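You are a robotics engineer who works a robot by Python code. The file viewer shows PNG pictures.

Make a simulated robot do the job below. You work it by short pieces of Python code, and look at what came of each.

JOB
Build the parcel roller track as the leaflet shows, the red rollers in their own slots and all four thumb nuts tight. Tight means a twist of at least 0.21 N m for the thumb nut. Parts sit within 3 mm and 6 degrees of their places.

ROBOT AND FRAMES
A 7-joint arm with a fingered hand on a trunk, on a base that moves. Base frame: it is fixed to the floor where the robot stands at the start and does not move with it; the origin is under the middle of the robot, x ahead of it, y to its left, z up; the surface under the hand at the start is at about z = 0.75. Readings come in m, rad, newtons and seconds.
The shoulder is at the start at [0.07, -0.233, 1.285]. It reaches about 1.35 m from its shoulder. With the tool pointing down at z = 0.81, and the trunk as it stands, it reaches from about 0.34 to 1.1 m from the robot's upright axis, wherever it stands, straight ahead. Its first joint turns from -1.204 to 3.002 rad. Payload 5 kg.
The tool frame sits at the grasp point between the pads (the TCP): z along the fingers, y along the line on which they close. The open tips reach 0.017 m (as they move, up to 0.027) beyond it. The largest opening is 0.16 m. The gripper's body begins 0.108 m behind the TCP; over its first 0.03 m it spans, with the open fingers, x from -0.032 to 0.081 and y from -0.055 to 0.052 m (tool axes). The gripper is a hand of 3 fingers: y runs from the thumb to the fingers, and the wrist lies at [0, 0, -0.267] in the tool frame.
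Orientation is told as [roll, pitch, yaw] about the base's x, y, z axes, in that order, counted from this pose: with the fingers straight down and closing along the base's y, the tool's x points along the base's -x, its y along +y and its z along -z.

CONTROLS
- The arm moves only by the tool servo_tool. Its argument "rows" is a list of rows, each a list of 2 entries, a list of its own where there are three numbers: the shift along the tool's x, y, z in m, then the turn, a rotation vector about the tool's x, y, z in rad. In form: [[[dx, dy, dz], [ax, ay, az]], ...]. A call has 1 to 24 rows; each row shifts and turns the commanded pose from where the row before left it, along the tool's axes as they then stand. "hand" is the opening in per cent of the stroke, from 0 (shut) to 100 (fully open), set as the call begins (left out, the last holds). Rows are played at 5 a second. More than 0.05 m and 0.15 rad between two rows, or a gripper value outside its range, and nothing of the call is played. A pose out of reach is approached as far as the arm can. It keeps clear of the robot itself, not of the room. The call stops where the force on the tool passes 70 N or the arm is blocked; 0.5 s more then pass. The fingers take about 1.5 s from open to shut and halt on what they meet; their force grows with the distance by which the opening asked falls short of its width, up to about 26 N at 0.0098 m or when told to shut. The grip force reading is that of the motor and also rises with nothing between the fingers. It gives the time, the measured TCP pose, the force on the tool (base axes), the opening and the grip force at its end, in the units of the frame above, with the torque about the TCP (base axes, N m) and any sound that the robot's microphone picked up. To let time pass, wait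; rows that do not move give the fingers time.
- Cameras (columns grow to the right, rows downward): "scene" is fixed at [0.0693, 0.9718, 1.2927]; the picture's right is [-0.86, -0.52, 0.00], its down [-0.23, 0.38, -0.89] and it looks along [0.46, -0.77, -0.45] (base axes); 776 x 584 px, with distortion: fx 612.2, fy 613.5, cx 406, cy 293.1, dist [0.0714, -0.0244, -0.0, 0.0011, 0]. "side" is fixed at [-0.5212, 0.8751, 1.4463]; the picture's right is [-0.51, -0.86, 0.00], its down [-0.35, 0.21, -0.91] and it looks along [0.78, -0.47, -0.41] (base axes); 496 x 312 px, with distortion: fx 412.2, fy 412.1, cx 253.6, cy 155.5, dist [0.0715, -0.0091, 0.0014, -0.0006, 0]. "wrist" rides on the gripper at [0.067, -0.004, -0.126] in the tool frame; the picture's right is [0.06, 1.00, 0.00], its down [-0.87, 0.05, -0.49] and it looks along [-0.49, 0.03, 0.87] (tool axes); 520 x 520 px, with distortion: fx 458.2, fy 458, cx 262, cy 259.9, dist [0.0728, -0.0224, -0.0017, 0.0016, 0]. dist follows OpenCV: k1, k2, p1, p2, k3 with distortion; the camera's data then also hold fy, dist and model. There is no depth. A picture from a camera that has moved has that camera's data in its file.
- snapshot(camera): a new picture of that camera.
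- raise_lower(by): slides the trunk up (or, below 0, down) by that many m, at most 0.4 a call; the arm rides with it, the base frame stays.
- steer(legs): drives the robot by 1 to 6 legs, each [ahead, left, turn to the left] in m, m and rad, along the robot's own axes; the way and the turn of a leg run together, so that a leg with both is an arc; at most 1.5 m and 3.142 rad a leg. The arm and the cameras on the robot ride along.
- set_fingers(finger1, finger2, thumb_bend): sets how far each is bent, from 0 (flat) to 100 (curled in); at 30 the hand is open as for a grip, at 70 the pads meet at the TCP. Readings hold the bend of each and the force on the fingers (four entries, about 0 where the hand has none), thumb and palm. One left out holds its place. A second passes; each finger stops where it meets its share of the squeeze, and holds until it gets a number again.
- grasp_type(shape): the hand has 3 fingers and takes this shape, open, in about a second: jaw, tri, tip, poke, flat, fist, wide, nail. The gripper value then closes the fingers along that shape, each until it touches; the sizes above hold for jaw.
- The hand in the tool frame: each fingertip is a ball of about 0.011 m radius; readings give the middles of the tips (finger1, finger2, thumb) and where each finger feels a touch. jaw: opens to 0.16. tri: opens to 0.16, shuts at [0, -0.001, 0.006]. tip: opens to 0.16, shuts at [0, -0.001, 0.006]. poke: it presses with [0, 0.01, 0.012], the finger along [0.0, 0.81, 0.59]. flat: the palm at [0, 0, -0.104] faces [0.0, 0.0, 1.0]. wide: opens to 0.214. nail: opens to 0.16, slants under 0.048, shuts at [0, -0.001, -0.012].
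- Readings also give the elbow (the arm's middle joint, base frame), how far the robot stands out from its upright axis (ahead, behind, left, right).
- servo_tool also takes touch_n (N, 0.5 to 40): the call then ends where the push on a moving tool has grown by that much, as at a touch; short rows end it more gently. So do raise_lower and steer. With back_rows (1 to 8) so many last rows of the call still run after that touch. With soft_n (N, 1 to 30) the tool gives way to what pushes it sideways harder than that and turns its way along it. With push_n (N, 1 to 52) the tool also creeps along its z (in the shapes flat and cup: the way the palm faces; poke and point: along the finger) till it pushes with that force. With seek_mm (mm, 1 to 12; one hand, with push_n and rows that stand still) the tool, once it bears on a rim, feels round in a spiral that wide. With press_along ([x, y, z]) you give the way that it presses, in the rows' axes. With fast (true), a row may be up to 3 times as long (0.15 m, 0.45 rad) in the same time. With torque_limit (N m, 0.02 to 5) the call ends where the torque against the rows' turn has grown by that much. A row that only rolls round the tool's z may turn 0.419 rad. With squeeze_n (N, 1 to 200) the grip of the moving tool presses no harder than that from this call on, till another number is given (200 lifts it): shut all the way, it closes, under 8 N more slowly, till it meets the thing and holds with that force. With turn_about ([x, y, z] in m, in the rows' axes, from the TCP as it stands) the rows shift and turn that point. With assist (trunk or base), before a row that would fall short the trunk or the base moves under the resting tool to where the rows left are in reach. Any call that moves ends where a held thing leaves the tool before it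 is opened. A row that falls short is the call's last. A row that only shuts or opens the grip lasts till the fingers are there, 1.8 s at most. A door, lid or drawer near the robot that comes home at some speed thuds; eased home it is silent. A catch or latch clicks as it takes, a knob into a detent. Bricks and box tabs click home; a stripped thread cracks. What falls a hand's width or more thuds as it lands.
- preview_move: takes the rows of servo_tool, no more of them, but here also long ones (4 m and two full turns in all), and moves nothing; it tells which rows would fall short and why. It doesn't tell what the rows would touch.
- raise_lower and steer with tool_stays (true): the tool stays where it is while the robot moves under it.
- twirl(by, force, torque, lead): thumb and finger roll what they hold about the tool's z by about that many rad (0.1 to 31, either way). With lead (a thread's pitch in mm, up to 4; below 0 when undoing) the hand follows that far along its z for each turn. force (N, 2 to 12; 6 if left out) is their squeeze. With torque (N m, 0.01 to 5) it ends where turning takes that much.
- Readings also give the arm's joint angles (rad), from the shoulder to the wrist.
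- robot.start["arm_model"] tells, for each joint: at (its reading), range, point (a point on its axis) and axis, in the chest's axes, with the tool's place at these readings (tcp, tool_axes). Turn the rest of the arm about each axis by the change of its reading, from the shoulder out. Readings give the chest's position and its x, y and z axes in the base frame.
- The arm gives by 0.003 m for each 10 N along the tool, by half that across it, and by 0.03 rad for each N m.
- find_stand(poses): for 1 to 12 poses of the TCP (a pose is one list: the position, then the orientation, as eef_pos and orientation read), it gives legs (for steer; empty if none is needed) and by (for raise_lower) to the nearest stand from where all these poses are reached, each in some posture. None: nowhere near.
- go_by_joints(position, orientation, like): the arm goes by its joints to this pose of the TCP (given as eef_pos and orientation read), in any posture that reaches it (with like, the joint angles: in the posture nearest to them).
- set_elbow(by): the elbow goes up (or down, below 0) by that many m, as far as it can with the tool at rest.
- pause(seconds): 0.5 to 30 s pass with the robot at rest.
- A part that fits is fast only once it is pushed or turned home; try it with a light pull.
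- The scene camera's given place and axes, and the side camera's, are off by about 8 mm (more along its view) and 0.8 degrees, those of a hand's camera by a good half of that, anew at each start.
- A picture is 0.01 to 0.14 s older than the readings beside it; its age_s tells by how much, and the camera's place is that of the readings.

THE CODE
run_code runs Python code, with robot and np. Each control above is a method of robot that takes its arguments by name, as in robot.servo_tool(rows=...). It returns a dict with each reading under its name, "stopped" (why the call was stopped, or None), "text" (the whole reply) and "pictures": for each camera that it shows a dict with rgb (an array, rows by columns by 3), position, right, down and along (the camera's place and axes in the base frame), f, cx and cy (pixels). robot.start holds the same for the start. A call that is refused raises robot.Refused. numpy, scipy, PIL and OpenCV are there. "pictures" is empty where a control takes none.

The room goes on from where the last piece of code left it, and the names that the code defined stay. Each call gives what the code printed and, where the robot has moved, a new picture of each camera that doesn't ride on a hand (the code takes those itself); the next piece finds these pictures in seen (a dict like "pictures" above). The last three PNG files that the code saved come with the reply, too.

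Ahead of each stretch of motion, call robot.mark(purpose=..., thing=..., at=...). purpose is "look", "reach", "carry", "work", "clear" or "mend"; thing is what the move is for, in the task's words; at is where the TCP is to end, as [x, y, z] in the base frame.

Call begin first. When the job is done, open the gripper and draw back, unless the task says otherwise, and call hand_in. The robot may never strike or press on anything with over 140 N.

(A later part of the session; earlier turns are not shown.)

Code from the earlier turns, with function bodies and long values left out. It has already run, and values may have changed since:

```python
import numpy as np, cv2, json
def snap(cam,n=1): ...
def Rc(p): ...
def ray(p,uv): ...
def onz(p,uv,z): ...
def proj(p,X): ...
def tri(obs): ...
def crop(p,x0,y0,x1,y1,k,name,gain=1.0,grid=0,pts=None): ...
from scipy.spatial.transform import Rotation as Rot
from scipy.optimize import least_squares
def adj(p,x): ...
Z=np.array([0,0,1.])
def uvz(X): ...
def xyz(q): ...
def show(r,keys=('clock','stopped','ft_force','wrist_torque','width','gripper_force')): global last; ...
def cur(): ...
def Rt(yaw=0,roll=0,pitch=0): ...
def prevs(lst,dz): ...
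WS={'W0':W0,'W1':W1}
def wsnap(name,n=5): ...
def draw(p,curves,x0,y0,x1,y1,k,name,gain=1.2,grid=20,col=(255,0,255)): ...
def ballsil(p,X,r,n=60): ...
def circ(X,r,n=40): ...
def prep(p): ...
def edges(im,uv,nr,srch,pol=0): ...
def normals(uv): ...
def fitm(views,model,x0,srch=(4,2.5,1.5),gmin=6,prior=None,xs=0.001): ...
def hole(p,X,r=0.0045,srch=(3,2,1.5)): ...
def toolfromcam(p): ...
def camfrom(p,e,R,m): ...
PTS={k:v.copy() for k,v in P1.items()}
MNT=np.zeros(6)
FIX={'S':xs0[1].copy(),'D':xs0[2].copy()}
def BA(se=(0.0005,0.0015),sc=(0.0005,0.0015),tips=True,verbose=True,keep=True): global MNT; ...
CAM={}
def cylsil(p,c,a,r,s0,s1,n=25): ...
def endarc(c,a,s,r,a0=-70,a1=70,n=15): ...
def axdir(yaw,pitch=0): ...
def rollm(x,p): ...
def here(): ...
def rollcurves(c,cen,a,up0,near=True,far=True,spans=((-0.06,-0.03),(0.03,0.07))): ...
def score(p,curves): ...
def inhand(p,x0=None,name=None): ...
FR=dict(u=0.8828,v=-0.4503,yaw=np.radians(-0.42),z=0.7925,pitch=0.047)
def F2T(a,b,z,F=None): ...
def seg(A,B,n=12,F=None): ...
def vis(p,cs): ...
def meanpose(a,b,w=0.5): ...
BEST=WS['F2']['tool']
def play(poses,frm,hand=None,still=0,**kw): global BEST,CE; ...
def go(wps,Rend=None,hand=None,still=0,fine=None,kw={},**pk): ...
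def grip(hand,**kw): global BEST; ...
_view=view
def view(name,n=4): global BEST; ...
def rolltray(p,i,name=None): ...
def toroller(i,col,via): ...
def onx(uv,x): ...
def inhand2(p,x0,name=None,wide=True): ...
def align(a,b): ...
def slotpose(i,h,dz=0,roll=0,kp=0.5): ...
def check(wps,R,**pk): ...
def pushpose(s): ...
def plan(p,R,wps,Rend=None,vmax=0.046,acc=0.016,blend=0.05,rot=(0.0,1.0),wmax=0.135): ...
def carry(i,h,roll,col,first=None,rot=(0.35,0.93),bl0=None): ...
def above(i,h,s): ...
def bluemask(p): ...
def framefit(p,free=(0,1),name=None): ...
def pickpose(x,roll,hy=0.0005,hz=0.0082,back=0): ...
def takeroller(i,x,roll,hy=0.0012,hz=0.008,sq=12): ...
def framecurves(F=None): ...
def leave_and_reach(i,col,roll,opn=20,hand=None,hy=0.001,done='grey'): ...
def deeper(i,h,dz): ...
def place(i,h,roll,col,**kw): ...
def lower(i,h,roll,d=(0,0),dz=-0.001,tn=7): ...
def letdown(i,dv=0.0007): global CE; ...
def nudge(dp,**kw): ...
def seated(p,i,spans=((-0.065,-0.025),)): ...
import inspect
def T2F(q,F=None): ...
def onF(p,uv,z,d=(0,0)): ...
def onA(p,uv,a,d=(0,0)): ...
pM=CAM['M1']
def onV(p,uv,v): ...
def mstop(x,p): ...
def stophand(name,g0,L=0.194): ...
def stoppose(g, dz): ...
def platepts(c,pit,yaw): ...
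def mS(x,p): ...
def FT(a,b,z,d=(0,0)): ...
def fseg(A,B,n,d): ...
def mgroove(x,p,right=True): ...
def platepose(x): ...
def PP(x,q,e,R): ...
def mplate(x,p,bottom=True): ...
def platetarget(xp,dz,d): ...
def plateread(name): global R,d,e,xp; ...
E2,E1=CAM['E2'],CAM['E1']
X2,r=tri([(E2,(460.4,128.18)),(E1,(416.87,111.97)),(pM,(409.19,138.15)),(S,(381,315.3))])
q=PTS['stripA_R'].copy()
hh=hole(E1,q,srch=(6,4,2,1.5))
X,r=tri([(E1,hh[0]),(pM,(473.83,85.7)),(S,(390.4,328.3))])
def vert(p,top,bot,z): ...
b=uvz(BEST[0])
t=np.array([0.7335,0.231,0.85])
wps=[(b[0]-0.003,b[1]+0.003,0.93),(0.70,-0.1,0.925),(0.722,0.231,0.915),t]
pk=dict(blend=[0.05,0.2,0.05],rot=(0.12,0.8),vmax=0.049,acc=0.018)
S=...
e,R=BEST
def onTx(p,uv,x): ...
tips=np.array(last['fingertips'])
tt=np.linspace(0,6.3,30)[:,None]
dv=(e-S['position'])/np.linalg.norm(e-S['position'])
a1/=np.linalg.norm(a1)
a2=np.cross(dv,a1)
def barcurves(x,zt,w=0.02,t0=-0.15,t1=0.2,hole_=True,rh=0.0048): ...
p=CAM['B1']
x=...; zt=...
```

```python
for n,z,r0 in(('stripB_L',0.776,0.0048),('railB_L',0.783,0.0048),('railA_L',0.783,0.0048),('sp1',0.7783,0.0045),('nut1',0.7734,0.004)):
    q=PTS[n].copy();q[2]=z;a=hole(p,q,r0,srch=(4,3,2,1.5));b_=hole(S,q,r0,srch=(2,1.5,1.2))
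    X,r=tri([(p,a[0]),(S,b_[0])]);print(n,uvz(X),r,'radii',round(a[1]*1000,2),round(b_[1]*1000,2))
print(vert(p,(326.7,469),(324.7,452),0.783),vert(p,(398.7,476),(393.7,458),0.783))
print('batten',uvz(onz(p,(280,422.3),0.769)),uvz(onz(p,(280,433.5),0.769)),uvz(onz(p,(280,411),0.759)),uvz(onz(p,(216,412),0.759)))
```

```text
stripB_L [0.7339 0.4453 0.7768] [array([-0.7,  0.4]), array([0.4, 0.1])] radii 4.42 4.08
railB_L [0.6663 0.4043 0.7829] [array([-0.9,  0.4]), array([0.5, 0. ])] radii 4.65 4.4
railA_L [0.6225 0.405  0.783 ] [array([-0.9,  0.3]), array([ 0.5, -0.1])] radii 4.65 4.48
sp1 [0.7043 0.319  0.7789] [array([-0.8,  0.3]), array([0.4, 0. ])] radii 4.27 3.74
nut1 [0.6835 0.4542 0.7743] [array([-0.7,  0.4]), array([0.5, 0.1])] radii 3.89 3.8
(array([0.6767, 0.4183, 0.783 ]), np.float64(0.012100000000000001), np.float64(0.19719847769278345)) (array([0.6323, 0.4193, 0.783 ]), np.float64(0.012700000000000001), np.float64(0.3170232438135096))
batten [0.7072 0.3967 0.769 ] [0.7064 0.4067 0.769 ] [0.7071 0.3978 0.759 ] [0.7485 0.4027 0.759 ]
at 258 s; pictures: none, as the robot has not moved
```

```python
ZS=0.777;WB=0.0209
t=np.array([0.7332,0.232,0.7805]);R=Rt(90-0.17,0.5)
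b=uvz(BEST[0])
go([(t[0],t[1],b[2]-0.03),t],R,fine=True,acc=0.009,blend=0.015,rot=(0,0.6))
p=view('B2')
def barfit(p,x0,zt,t0=-0.075,t1=0.12,w=None):
    f=lambda x,p:barcurves([x[0],x0[1],x[1]],zt,x[2],t0,t1,hole_=False)
    x,er,fr=fitm(p,f,[x0[0],x0[2],WB],(8,5,3,2,1.5),gmin=2.5);print('bar: left hole u',round(x[0],4),'yaw',np.degrees(x[1]*10).round(2),'width',round(x[2]*1000,2),round(er,2),round(fr,2))
    draw(p,vis(p,f(x,p)),0,0,520,520,2,'a.png',1.4);return np.array([x[0],x0[1],x[1]]),x[2]
xb,w=barfit(p,[0.7335,0.445,-0.0003],ZS)
```

```text
uvz [0.7331 0.2308 0.7812] rpy(table) [ 0.8  -0.11 89.99] clock=260.0 stopped=None ft_force=[1.0, -0.1, -0.3] wrist_torque=[0.01, 0.0, -0.01] width=0.0294 gripper_force=0.1
  rows 6 err mm [-0.1 -1.2  0.7] deg [0.12 0.3  0.16] q [1.368, 0.415, -1.895, 1.347, -1.134, -0.086, 0.061]
  fingers [0.0, 0.1, 0.0, 0.0, 0.0, 0.0] 
B2 tool [0.7333 0.2306 0.781 ] [ 0.75 -0.05 89.95] cam-eef [ 0.3 -0.5 -0.4]
bar: left hole u 0.7339 yaw -0.14 width 20.91 0.24 0.96
at 260 s; pictures: scene, side, a.png
```

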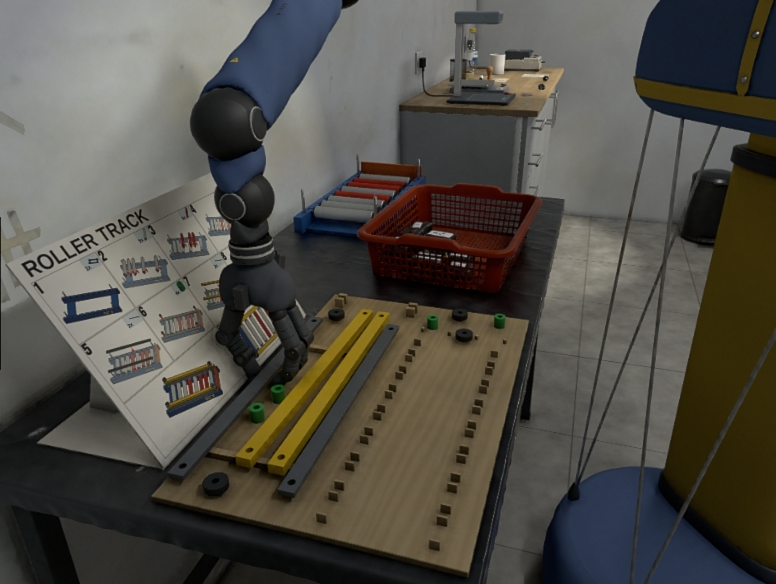

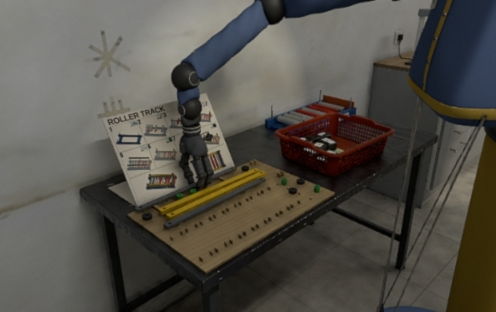

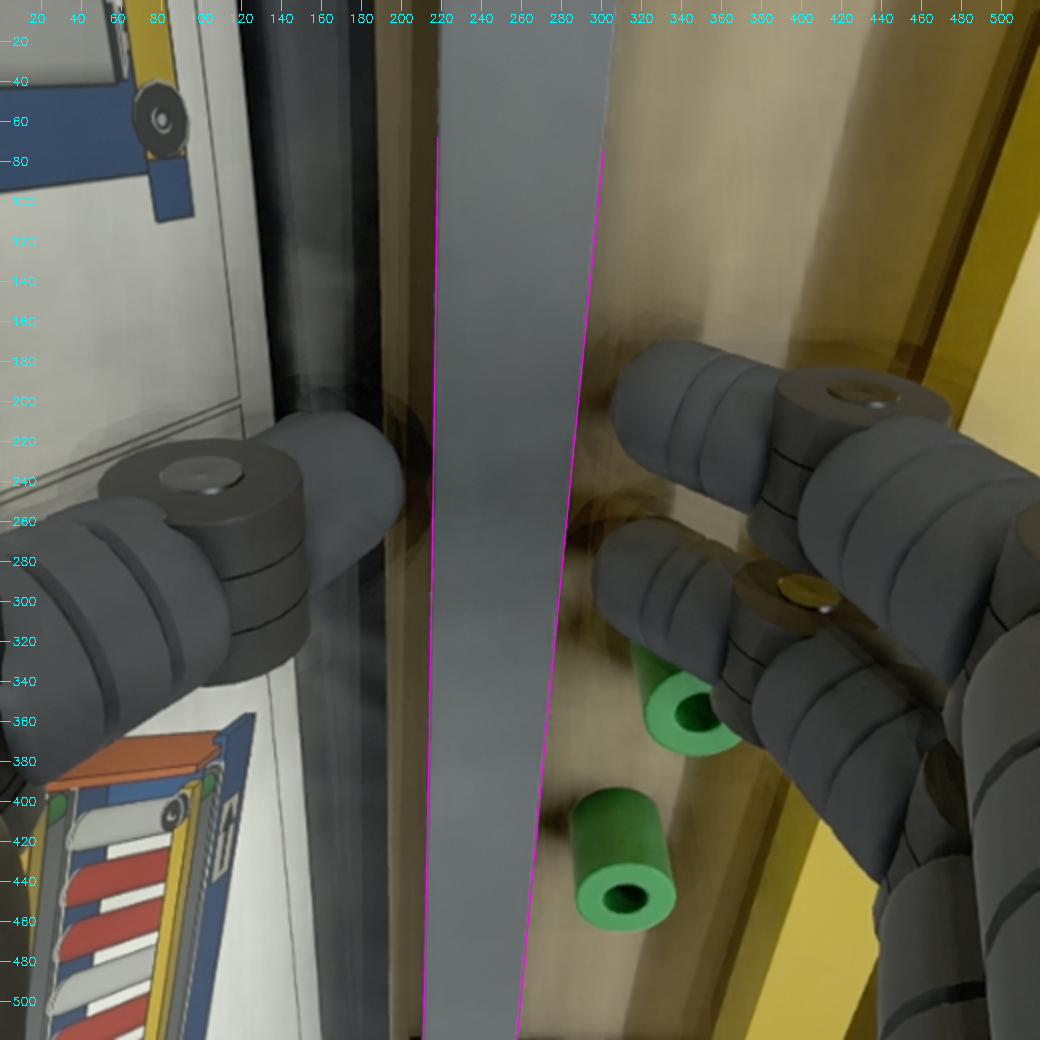

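```python
nudge((0,0,-0.0013),hand=0,squeeze_n=22)
print(last['fingertips'],last.get('touch'))
p=view('B3');xb,w=barfit(p,xb,ZS)
q=PTS['sp1'].copy();q[2]=0.779
for k in('B1','B2','B3'):
    a=hole(CAM[k],q,0.0043,srch=(6,4,2,1.5));print(k,uvz(onz(CAM[k],a[0],0.779)),a[1])
```

```text
uvz [0.7354 0.2296 0.7798] rpy(table) [ 0.8  -0.11 89.99] clock=260.7 stopped=None ft_force=[0.7, -0.7, 0.2] wrist_torque=[-0.02, -0.04, 0.02] width=0.0161 gripper_force=6.9
  rows 1 err mm [ 2.1 -0.9  0.1] deg [0.06 0.06 0.05] q [1.368, 0.415, -1.895, 1.344, -1.133, -0.084, 0.058]
  fingers [1.3, 2.0, 0.0, 0.0, 2.5, 0.1] 
[[0.0147, 0.0187, 0.0073], [-0.0151, 0.0188, 0.007], [0.0001, -0.0213, 0.0051]] [[0.0149, 0.0093, 0.006], [-0.0151, 0.01, 0.0075], [0.0002, -0.0109, 0.005]]
B3 tool [0.7351 0.2295 0.7799] [ 0.78  0.02 89.99] cam-eef [-0.5 -0.3  0.2]
bar: left hole u 0.7345 yaw 0.25 width 20.88 0.3 0.94
B1 [0.7039 0.3187 0.779 ] 0.004249511503339962
B2 [0.7044 0.3188 0.779 ] 0.004300904254693287
B3 [0.705  0.3177 0.779 ] 0.0042891847786945105
at 261 s; pictures: scene, side, a.png
```

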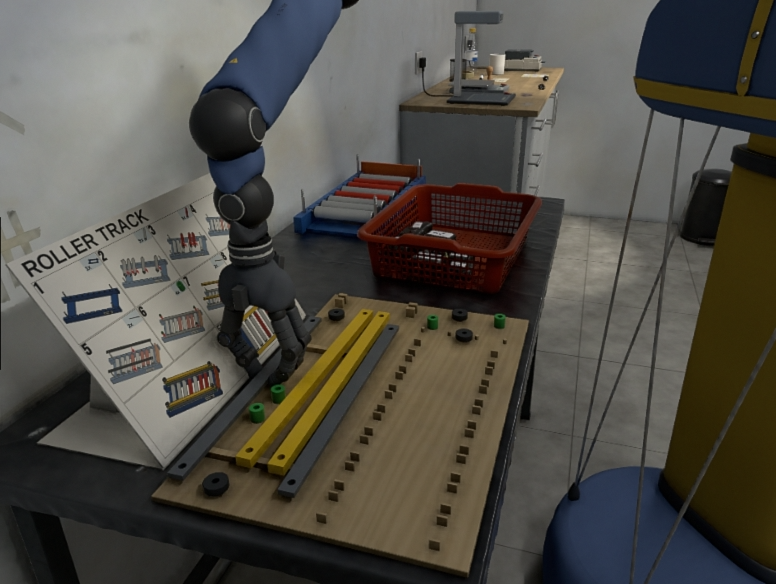

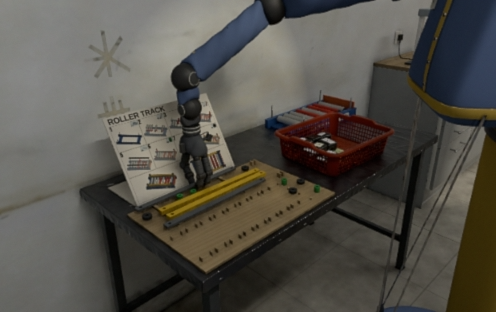

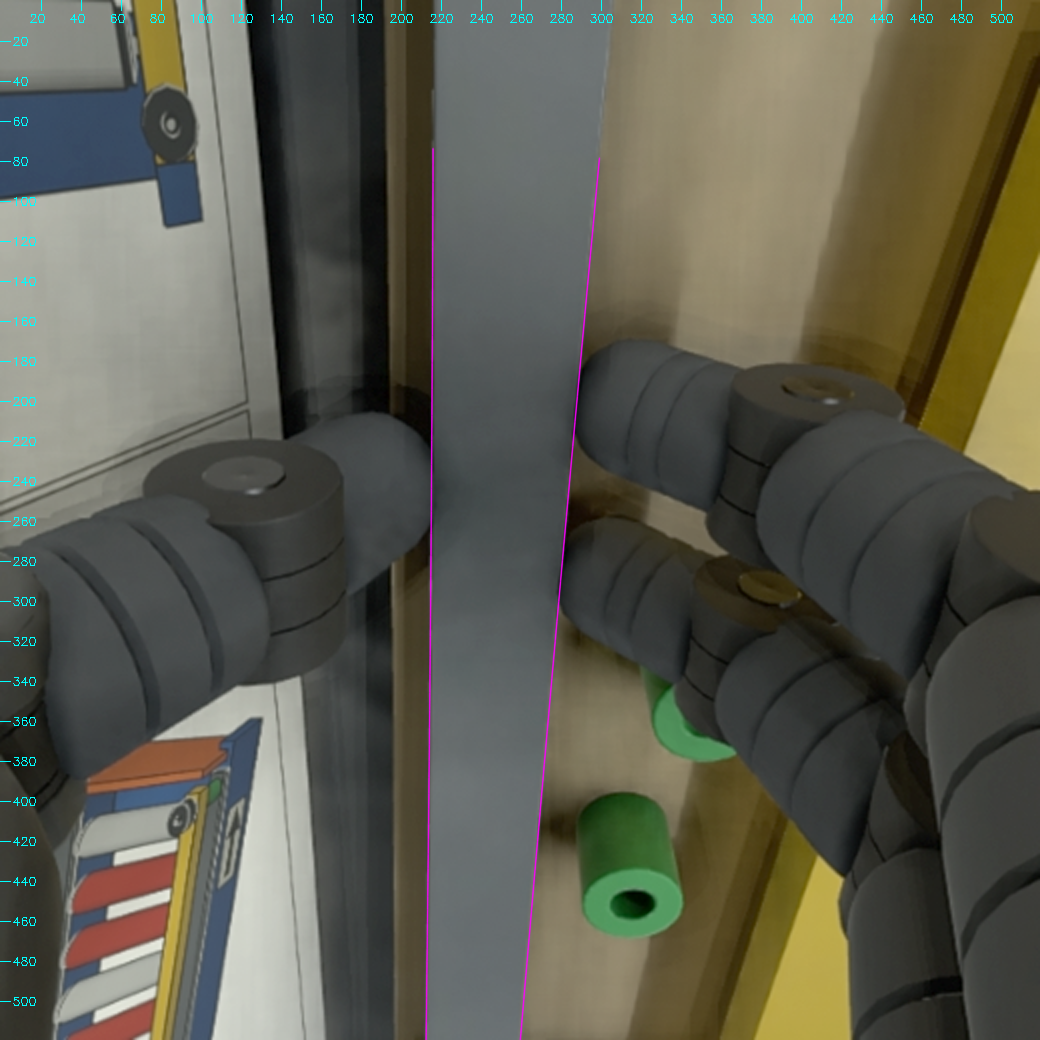

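```python
r=robot.snapshot(camera='wrist');print({k:r.get(k) for k in('gripper_force','finger forces','width','fingertips','touch','ft_force')})
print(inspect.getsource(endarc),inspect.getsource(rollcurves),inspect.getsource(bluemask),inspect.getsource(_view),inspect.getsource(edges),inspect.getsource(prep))
def barpts(g,t,s,dz=0):
    """g: y,z(top) at tool x=0, yaw/10, pitch/10 ; t: along the bar towards the far (left) end; s: across"""
    t=np.atleast_1d(t)[:,None];a=np.array([-1,g[2]*10,g[3]*10]);a/=np.linalg.norm(a);n=np.array([g[2]*10,1,0])
    return np.array([0,g[0],g[1]+dz])+a*t+n*s
def barhand(name,g0,w=None,tmax=0.145):
    p=CAM[name];e,R=WS[name]['tool'];w=w or WB
    def m(x,p): return [e+barpts(x,np.linspace(t0,t1,n),s*w/2)@R.T for s in(-1,1) for t0,t1,n in((-0.06,-0.027,50),(0.03,tmax,70))]
    x,er,fr=fitm(p,m,g0,(5,3,2,1.5),gmin=2);print('bar in tool: y,z mm',np.round(1000*x[:2],2),'yaw,pitch',np.degrees(x[2:]*10).round(2),round(er,2),round(fr,2))
    return x,m(x,p)
p=view('B4');g,cs=barhand('B4',[0.0,0.003,0,0]);draw(p,[proj(p,c) for c in cs],0,0,520,520,2,'a.png',1.4)
a=hole(p,q,0.0043,srch=(6,4,2,1.5));sp=uvz(onz(p,a[0],0.779));TL=0.4449+(sp[1]-0.3187)-uvz(BEST[0])[1];print(sp,TL)
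```

```text
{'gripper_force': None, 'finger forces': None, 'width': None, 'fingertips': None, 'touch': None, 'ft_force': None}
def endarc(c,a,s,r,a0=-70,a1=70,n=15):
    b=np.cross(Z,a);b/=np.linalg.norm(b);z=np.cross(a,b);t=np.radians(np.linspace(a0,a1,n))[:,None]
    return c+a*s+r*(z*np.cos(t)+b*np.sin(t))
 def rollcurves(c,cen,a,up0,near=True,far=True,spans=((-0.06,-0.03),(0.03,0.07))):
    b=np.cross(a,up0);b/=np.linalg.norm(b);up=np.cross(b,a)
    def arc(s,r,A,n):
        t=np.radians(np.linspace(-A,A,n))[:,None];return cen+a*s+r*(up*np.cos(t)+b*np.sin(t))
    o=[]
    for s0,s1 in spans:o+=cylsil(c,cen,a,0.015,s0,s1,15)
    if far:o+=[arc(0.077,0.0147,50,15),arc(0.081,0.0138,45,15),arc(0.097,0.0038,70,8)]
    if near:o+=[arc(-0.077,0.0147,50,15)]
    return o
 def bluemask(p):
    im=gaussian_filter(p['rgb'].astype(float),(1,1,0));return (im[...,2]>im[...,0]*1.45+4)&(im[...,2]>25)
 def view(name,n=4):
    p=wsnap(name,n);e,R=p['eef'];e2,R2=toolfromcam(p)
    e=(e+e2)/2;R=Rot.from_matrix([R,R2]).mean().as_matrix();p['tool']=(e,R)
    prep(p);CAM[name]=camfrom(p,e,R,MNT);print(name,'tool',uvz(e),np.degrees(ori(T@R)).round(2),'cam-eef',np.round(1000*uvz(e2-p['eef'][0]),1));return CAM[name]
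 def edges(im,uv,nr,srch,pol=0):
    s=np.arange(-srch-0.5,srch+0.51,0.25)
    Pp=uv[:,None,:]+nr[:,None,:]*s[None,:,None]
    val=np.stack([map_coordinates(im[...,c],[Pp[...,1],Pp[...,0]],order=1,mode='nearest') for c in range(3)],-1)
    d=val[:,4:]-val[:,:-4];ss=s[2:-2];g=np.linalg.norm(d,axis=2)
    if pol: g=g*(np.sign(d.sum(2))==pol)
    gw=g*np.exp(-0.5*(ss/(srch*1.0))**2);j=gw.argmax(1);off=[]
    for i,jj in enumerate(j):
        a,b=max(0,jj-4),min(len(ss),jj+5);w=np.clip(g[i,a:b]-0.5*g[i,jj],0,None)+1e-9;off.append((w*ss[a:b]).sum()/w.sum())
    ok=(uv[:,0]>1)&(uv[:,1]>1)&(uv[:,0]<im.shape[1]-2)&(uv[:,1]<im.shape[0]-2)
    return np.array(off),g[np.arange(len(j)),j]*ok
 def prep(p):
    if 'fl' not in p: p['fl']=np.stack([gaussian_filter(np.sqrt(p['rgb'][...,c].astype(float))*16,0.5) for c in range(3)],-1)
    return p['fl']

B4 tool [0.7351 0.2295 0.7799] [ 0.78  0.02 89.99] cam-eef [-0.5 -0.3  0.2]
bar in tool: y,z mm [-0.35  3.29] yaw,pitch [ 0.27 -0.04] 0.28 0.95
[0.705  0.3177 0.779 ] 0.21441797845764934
at 261 s; pictures: a.png
```

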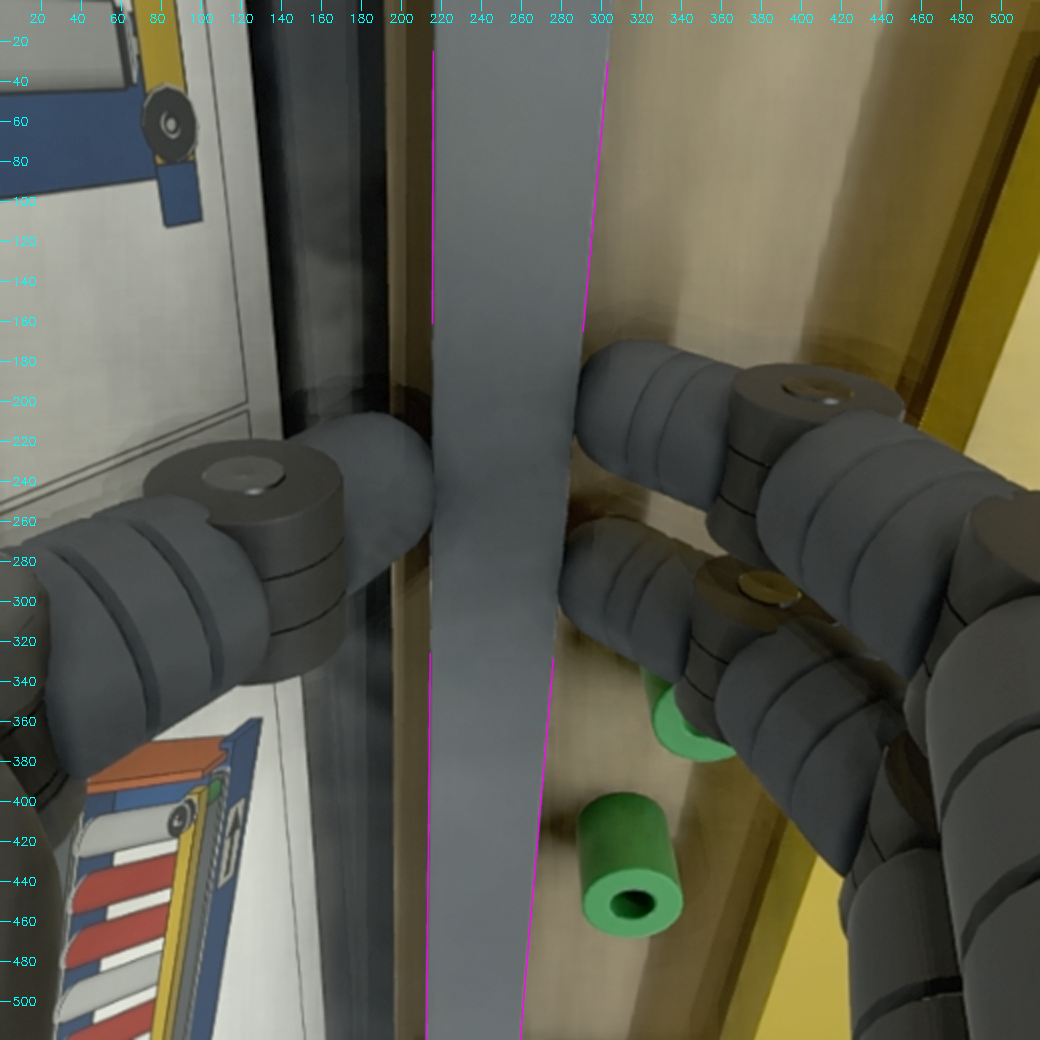

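```python
b=uvz(BEST[0])
def bartarget(g,TL,a,dz,tilt=0,off=(0,0),pit=0):
    """tool pose that puts the bar's top dz over the rails' top with its holes over the studs of rail a; tilt: roll of the hand"""
    R0=Rt(90+np.degrees(FR['yaw']),tilt);ax=barpts(g,1,0)[0]-barpts(g,0,0)[0]
    want=FT(0,1,pit)-FT(0,0,0);Rn=align(R0@ax,want/np.linalg.norm(want))@R0
    return FT(a+off[0],-0.161+off[1],dz)-Rn@barpts(g,TL-0.19,0)[0],Rn
t,Rn=bartarget(g,TL,-0.096,0.02,0.8)
robot.mark(purpose='carry',thing='grey strip',at=list(t))
go([(b[0]-0.002,b[1],0.83),(b[0]-0.004,b[1]-0.03,0.905)],BEST[1],acc=0.01,blend=0.04,fine=True)
p=view('B5');g,cs=barhand('B5',g);draw(p,[proj(p,c) for c in cs],0,0,520,520,2,'a.png',1.4);print(last['fingertips'],last['touch'])
```

```text
uvz [0.7294 0.1976 0.9027] rpy(table) [ 0.8   0.   89.99] clock=263.2 stopped=None ft_force=[-0.1, 0.5, -1.7] wrist_torque=[-0.04, 0.01, 0.01] width=0.0161 gripper_force=22.0
  rows 7 err mm [-1.8 -1.9 -2.3] deg [0.02 0.02 0.01] q [1.51, 0.522, -1.857, 1.573, -1.253, -0.045, 0.169]
  fingers [10.5, 10.0, 0.0, 0.1, 20.4, 0.0] 
B5 tool [0.7296 0.1977 0.9022] [ 0.78  0.08 89.98] cam-eef [ 0.4  0.1 -0.9]
bar in tool: y,z mm [0.17 3.09] yaw,pitch [0.27 0.72] 0.13 0.96
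[[0.0153, 0.0182, 0.0053], [-0.0149, 0.0188, 0.0059], [0.0006, -0.0191, 0.0031]] [[0.0148, 0.0107, 0.0058], [-0.0148, 0.0122, 0.0062], [-0.0001, -0.0097, 0.0046]]
at 263 s; pictures: scene, side, a.png
```

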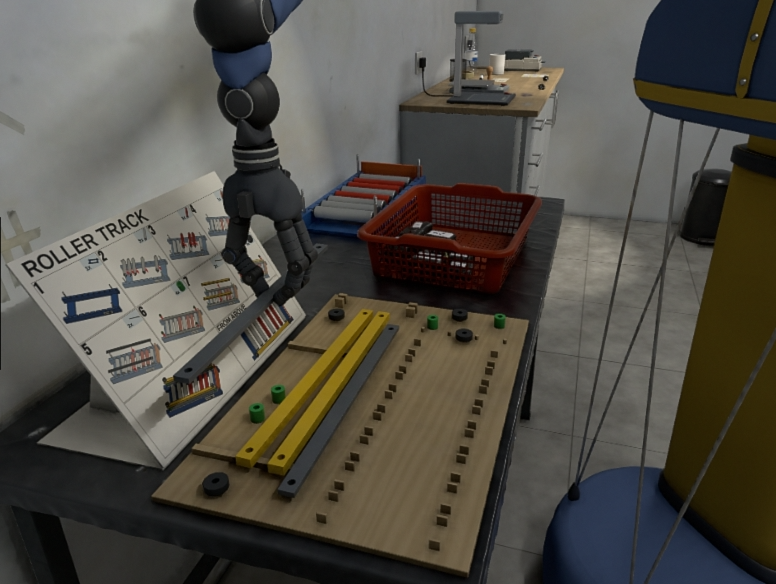

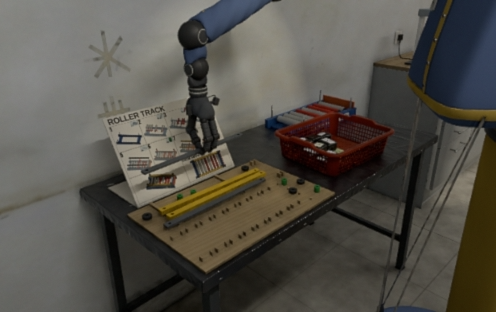

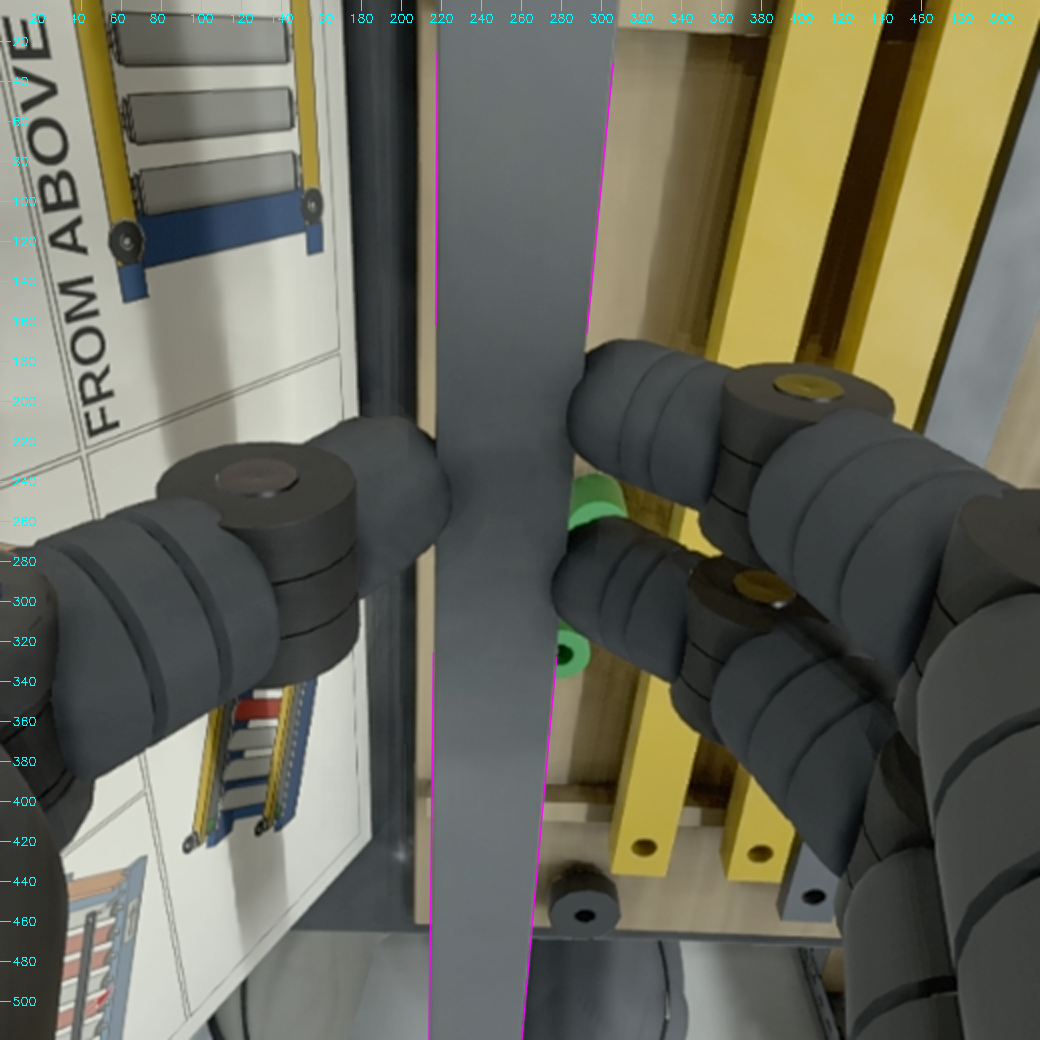

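```python
t,Rn=bartarget(g,TL,-0.096,0.085,0.8,off=(-0.028,0));t=uvz(t);b=uvz(BEST[0])
wps=[(t[0]-0.004,t[1]+0.06,0.906),t]
pk=dict(acc=0.01,vmax=0.046,blend=0.04,rot=(0.1,0.7))
if check(wps,Rn,**pk):
    go(wps,Rn,**pk)
    p=view('B6');g,cs=barhand('B6',g);draw(p,[proj(p,c) for c in cs]+vis(p,framecurves()),0,0,520,520,2,'a.png',1.4);print(last['fingertips'],last['touch'])
```

```text
preview: every row is in reach
uvz [ 0.7548 -0.6368  0.8852] rpy(table) [ 0.74 -0.34 88.9 ] clock=268.7 stopped=None ft_force=[-0.1, 0.3, -0.6] wrist_torque=[-0.03, -0.01, 0.0] width=0.0162 gripper_force=21.3
  rows 23 err mm [-1.  -1.1  2.6] deg [-0.37 -0.05 -0.34] q [1.515, 1.92, -1.99, 1.881, -1.117, -0.115, -0.934]
  fingers [10.8, 9.5, 0.0, 0.0, 20.3, 0.1] 
B6 tool [ 0.7555 -0.6369  0.8853] [ 0.71 -0.37 88.98] cam-eef [ 1.3 -0.2  0.2]
bar in tool: y,z mm [-0.14  2.08] yaw,pitch [0.56 1.95] 0.1 0.98
[[0.0153, 0.0182, 0.0053], [-0.0145, 0.0176, 0.006], [0.0006, -0.0191, 0.0031]] [[0.0154, 0.0096, 0.0066], [-0.0145, 0.0104, 0.0062], [-0.0007, -0.011, 0.0049]]
at 269 s; pictures: scene, side, a.png
```

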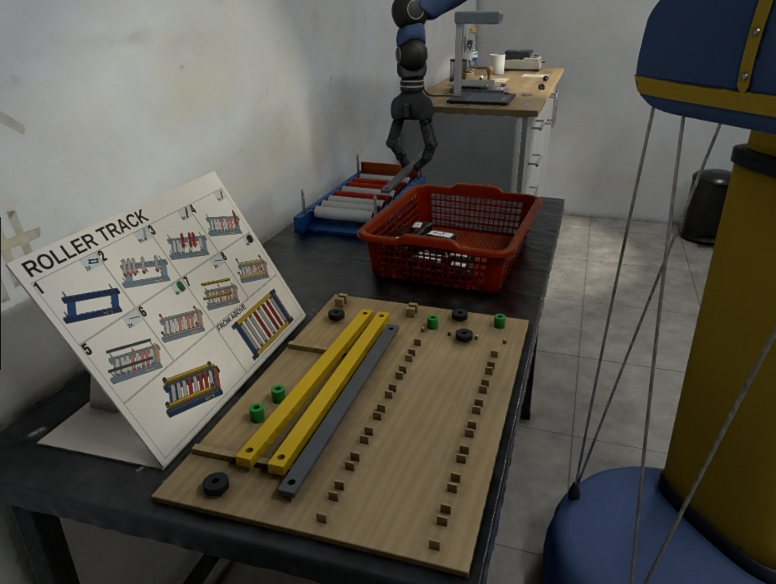

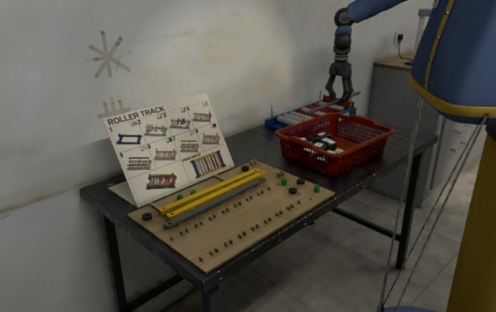

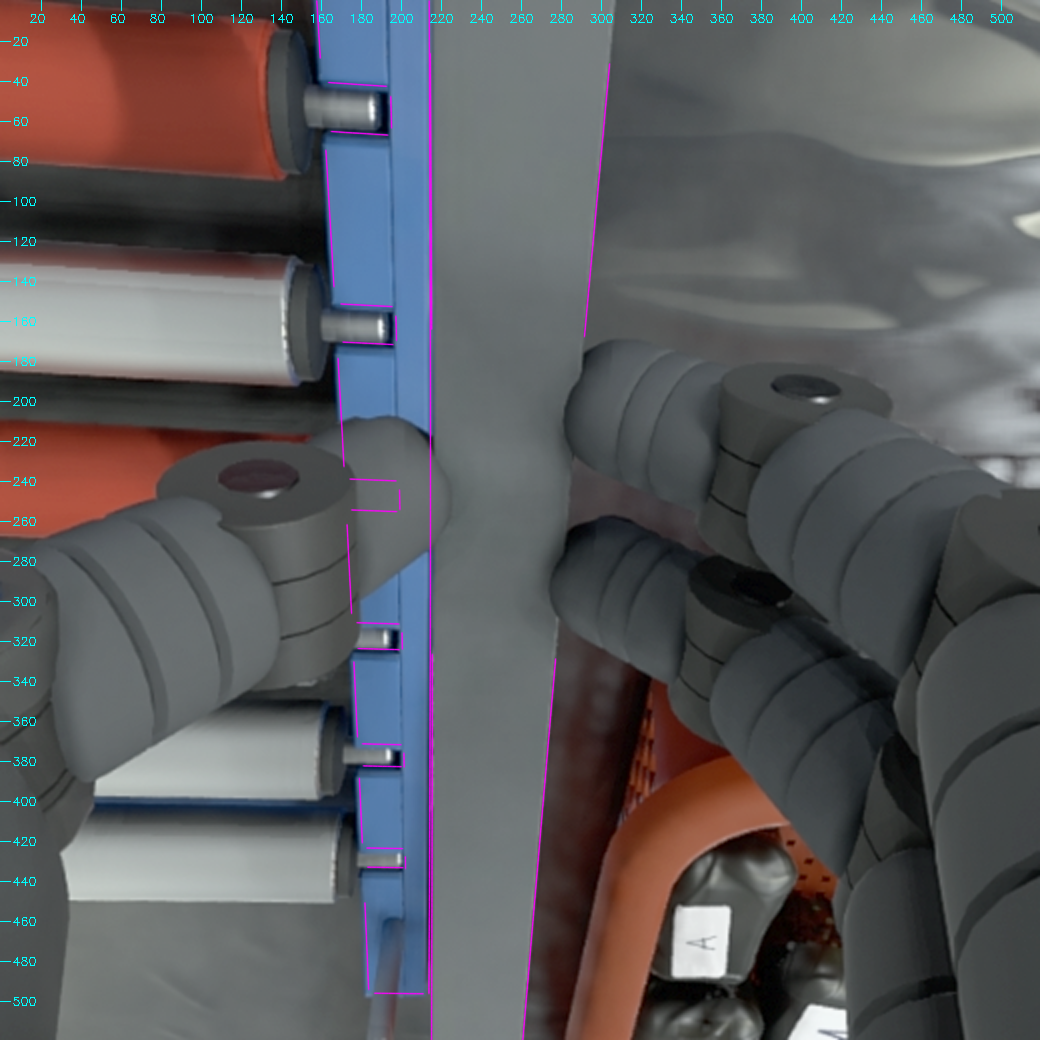

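```python
S=adj(snap('scene',12),FIX['S']);CAM['S6']=S;D=adj(snap('side',12),FIX['D']);CAM['D3']=D
e,R=BEST
def barbox(g,TL,e,R,th=0.0065):
    t0,t1=TL-0.395,TL+0.015;o=[]
    for s in(-1,1):o.append(e+barpts(g,np.linspace(t0,t1,30),s*WB/2)@R.T)
    o.append(e+barpts(g,np.linspace(t0,t1,30),WB/2,th)@R.T)
    for dz in(0,th):o.append(e+np.linspace(barpts(g,t1,-WB/2,dz)[0],barpts(g,t1,WB/2,dz)[0],8)@R.T)
    return o
STUD={'NL':(-0.096,0.029),'FL':(0.096,0.029),'NR':(-0.096,-0.351),'FR':(0.096,-0.351)}
def studcurves(p,d=(0,0),z0=0.0,z1=0.06): return [c for a,b in STUD.values() for c in cylsil(p,FT(a,b,0,d),Z,0.004,z0,z1,10)+[circ(FT(a,b,0.06,d),0.004,12)]]
draw(S,[proj(S,c) for c in barbox(g,TL,e,R)+studcurves(S)],345,135,445,225,10,'a.png',1.6,10)
crop(S,345,135,445,225,10,'b.png',1.6,10)
draw(D,[proj(D,c) for c in barbox(g,TL,e,R)+studcurves(D)],285,80,365,130,13,'c.png',1.6,10)
```

```text
at 269 s; pictures: a.png, b.png, c.png
```

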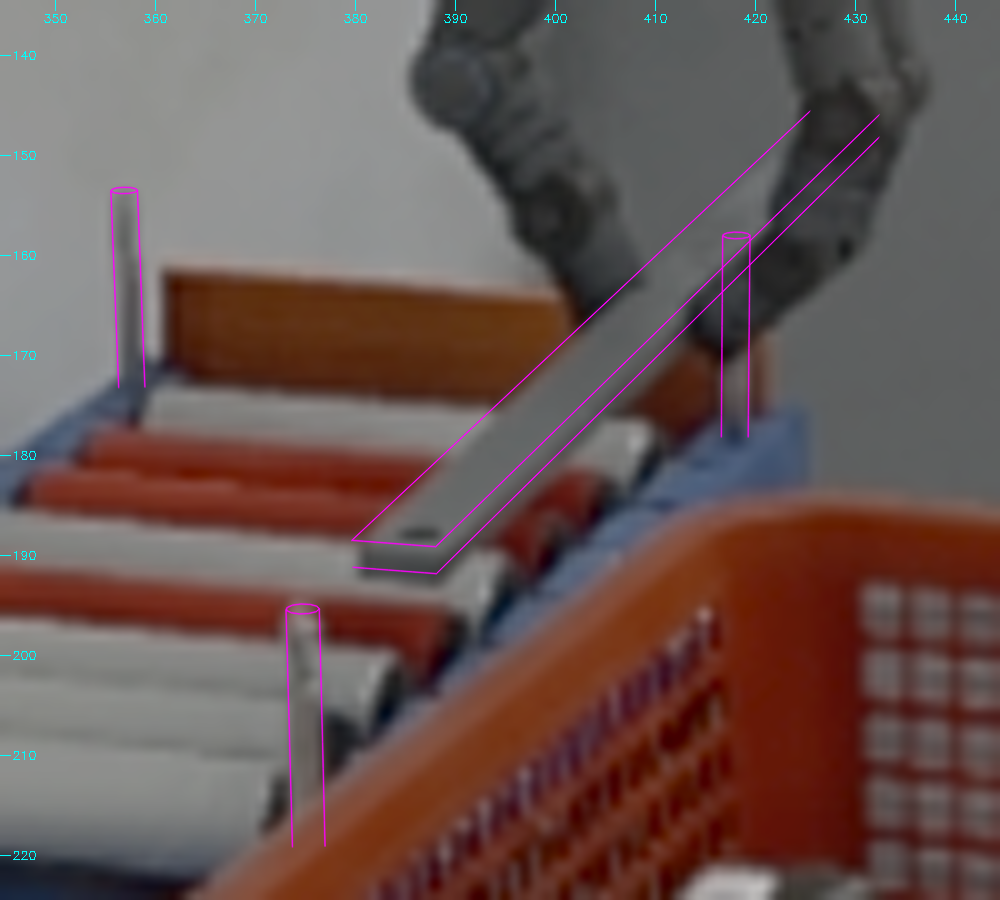

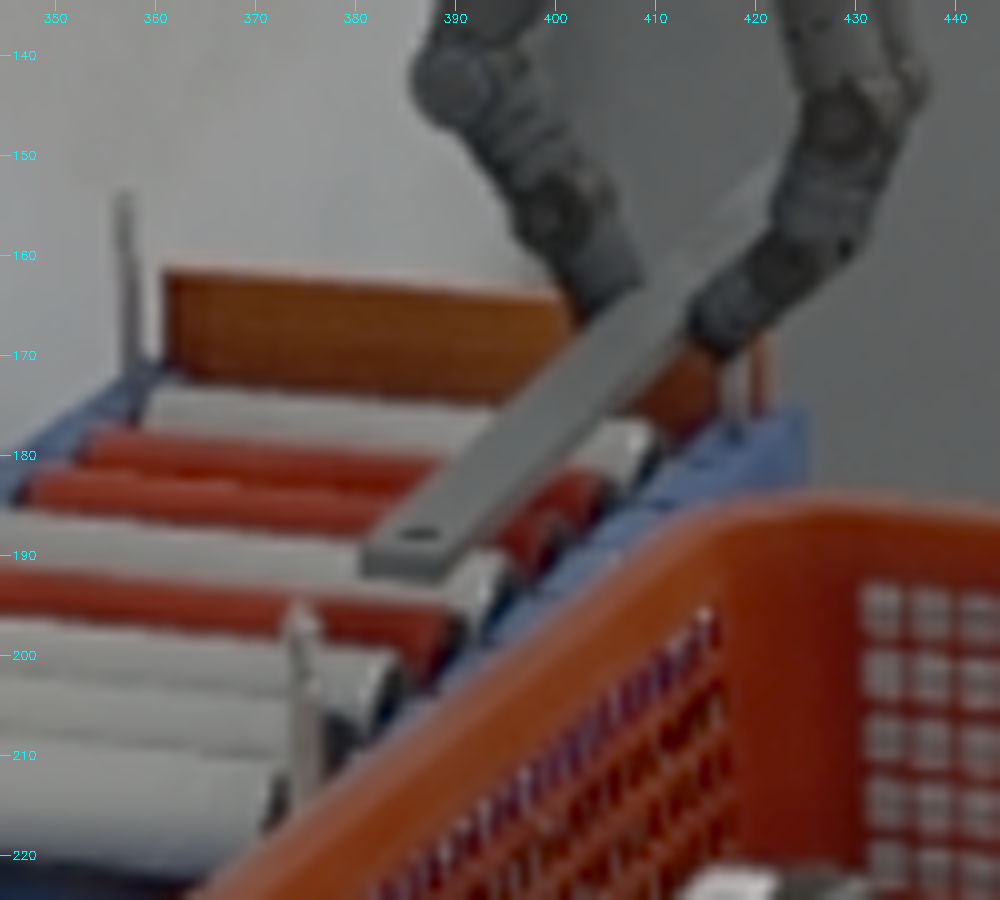

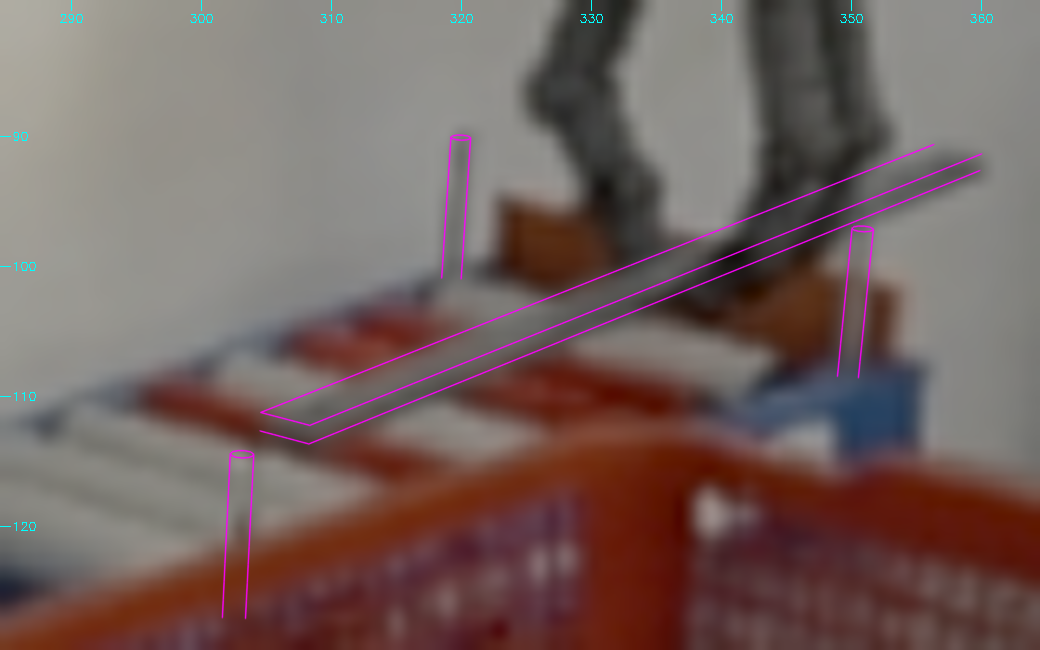

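```python
from scipy.ndimage import binary_dilation
def handmask(ow=0):
    m=np.zeros((520,520),np.uint8)
    cv2.fillPoly(m,[np.array([(0,262),(75,240),(85,218),(150,212),(185,202),(218,208),(232,245),(215,282),(184,305),(178,345),(135,350),(50,398),(40,430),(36,520),(0,520)])],1)
    cv2.fillPoly(m,[np.array([(275,200),(300,165),(365,172),(440,180),(520,235),(520,520),(415,520),(415,440),(335,368),(330,345),(270,310),(270,262)])],1)
    return m>0
HM=handmask()
def movedcam(p,e,R,x):
    e2=e+xyz(x[:3]);R2=Rot.from_rotvec(xyz(x[3:6]*10)).as_matrix()@R;return camfrom(p,e2,R2,MNT),e2,R2
def register(name,curves,occ,x0=None,srch=(4,2.5,1.5,1.2),prior=(.003,.003,.002,.0003,.0003,.0005),gmin=3):
    p=CAM[name];e,R=WS[name]['tool'];x=np.zeros(6) if x0 is None else np.array(x0);im=prep(p)
    for s in srch:
        c,_,_=movedcam(p,e,R,x);P=[];N=[];X=[]
        for cu in curves:
            cc=(cu-c['position'])@Rc(c).T;m=(cc[:,2]>0.02)&(np.abs(cc[:,0])<0.62*cc[:,2])&(np.abs(cc[:,1])<0.62*cc[:,2])
            if m.sum()<3:continue
            uv=proj(c,cu[m]);nr=normals(uv);q=uv.round().astype(int);k=(q>=3).all(1)&(q<517).all(1);k&=~occ[np.clip(q[:,1],0,519),np.clip(q[:,0],0,519)]
            P.append(uv[k]);N.append(nr[k]);X.append(cu[m][k])
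        P,N,X=map(np.concatenate,(P,N,X));off,gg=edges(im,P,N,s);t=P+N*off[:,None];w=(gg>gmin)*np.minimum(1,gg/(3*gmin))
        f=lambda x:np.r_[((proj(movedcam(p,e,R,x)[0],X)-t)*N).sum(1)*w,x/np.array(prior)*0.7]
        so=least_squares(f,x,loss='cauchy',f_scale=0.4,x_scale=1e-3);x=so.x
    c,e2,R2=movedcam(p,e,R,x);rr=np.abs(so.fun[:-6]);print('register: shift mm',np.round(x[:3]*1000,2),'rot deg',np.degrees(x[3:]*10).round(3),'res',np.median(rr[rr>0]).round(2),'n',(w>0).sum())
    return c,e2,R2,proj(c,X)
def barmask(name,g,m=3):
    p=CAM[name];e,R=WS[name]['tool'];o=np.zeros((520,520),np.uint8);t=np.linspace(-0.075,0.2,30)
    cv2.fillPoly(o,[np.r_[proj(p,e+barpts(g,t,-WB/2)@R.T),proj(p,e+barpts(g,t[::-1],WB/2)@R.T)].round().astype(np.int32)],1)
    return binary_dilation(o>0,iterations=m)
def barreport(g,TL,a,e2,R2):
    o=[]
    for n,t,b in(('left',TL,0.029),('right',TL-0.38,-0.351)):
        q=T2F(uvz(e2+R2@barpts(g,t,0,TH_)[0]))-[a,b,0.06];o.append(q);print(n,'hole bottom - stud top (a,b,z) mm',np.round(1000*q,2))
    return np.array(o)
TH_=0.0065
c,e2,R2,pts=register('B6',framecurves()+studcurves(p,z0=0.008,z1=0.036)[0:2],HM|barmask('B6',g))
draw(p,[[q] for q in pts],100,0,300,520,2,'a.png',1.4)
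barreport(g,TL,-0.096,e2,R2)
draw(S,[proj(S,c) for c in barbox(g,TL,e2,R2)+studcurves(S)],365,175,405,210,20,'b.png',1.6,10)
crop(p,120,20,230,200,6,'c.png',1.3,10)
```

```text
register: shift mm [-0.89  0.46 -3.49] rot deg [ 0.17  -0.441  0.139] res 0.23 n 175
left hole bottom - stud top (a,b,z) mm [-29.6   -0.78  13.5 ]
right hole bottom - stud top (a,b,z) mm [-28.45  -0.66  22.77]
at 269 s; pictures: a.png, b.png, c.png
```

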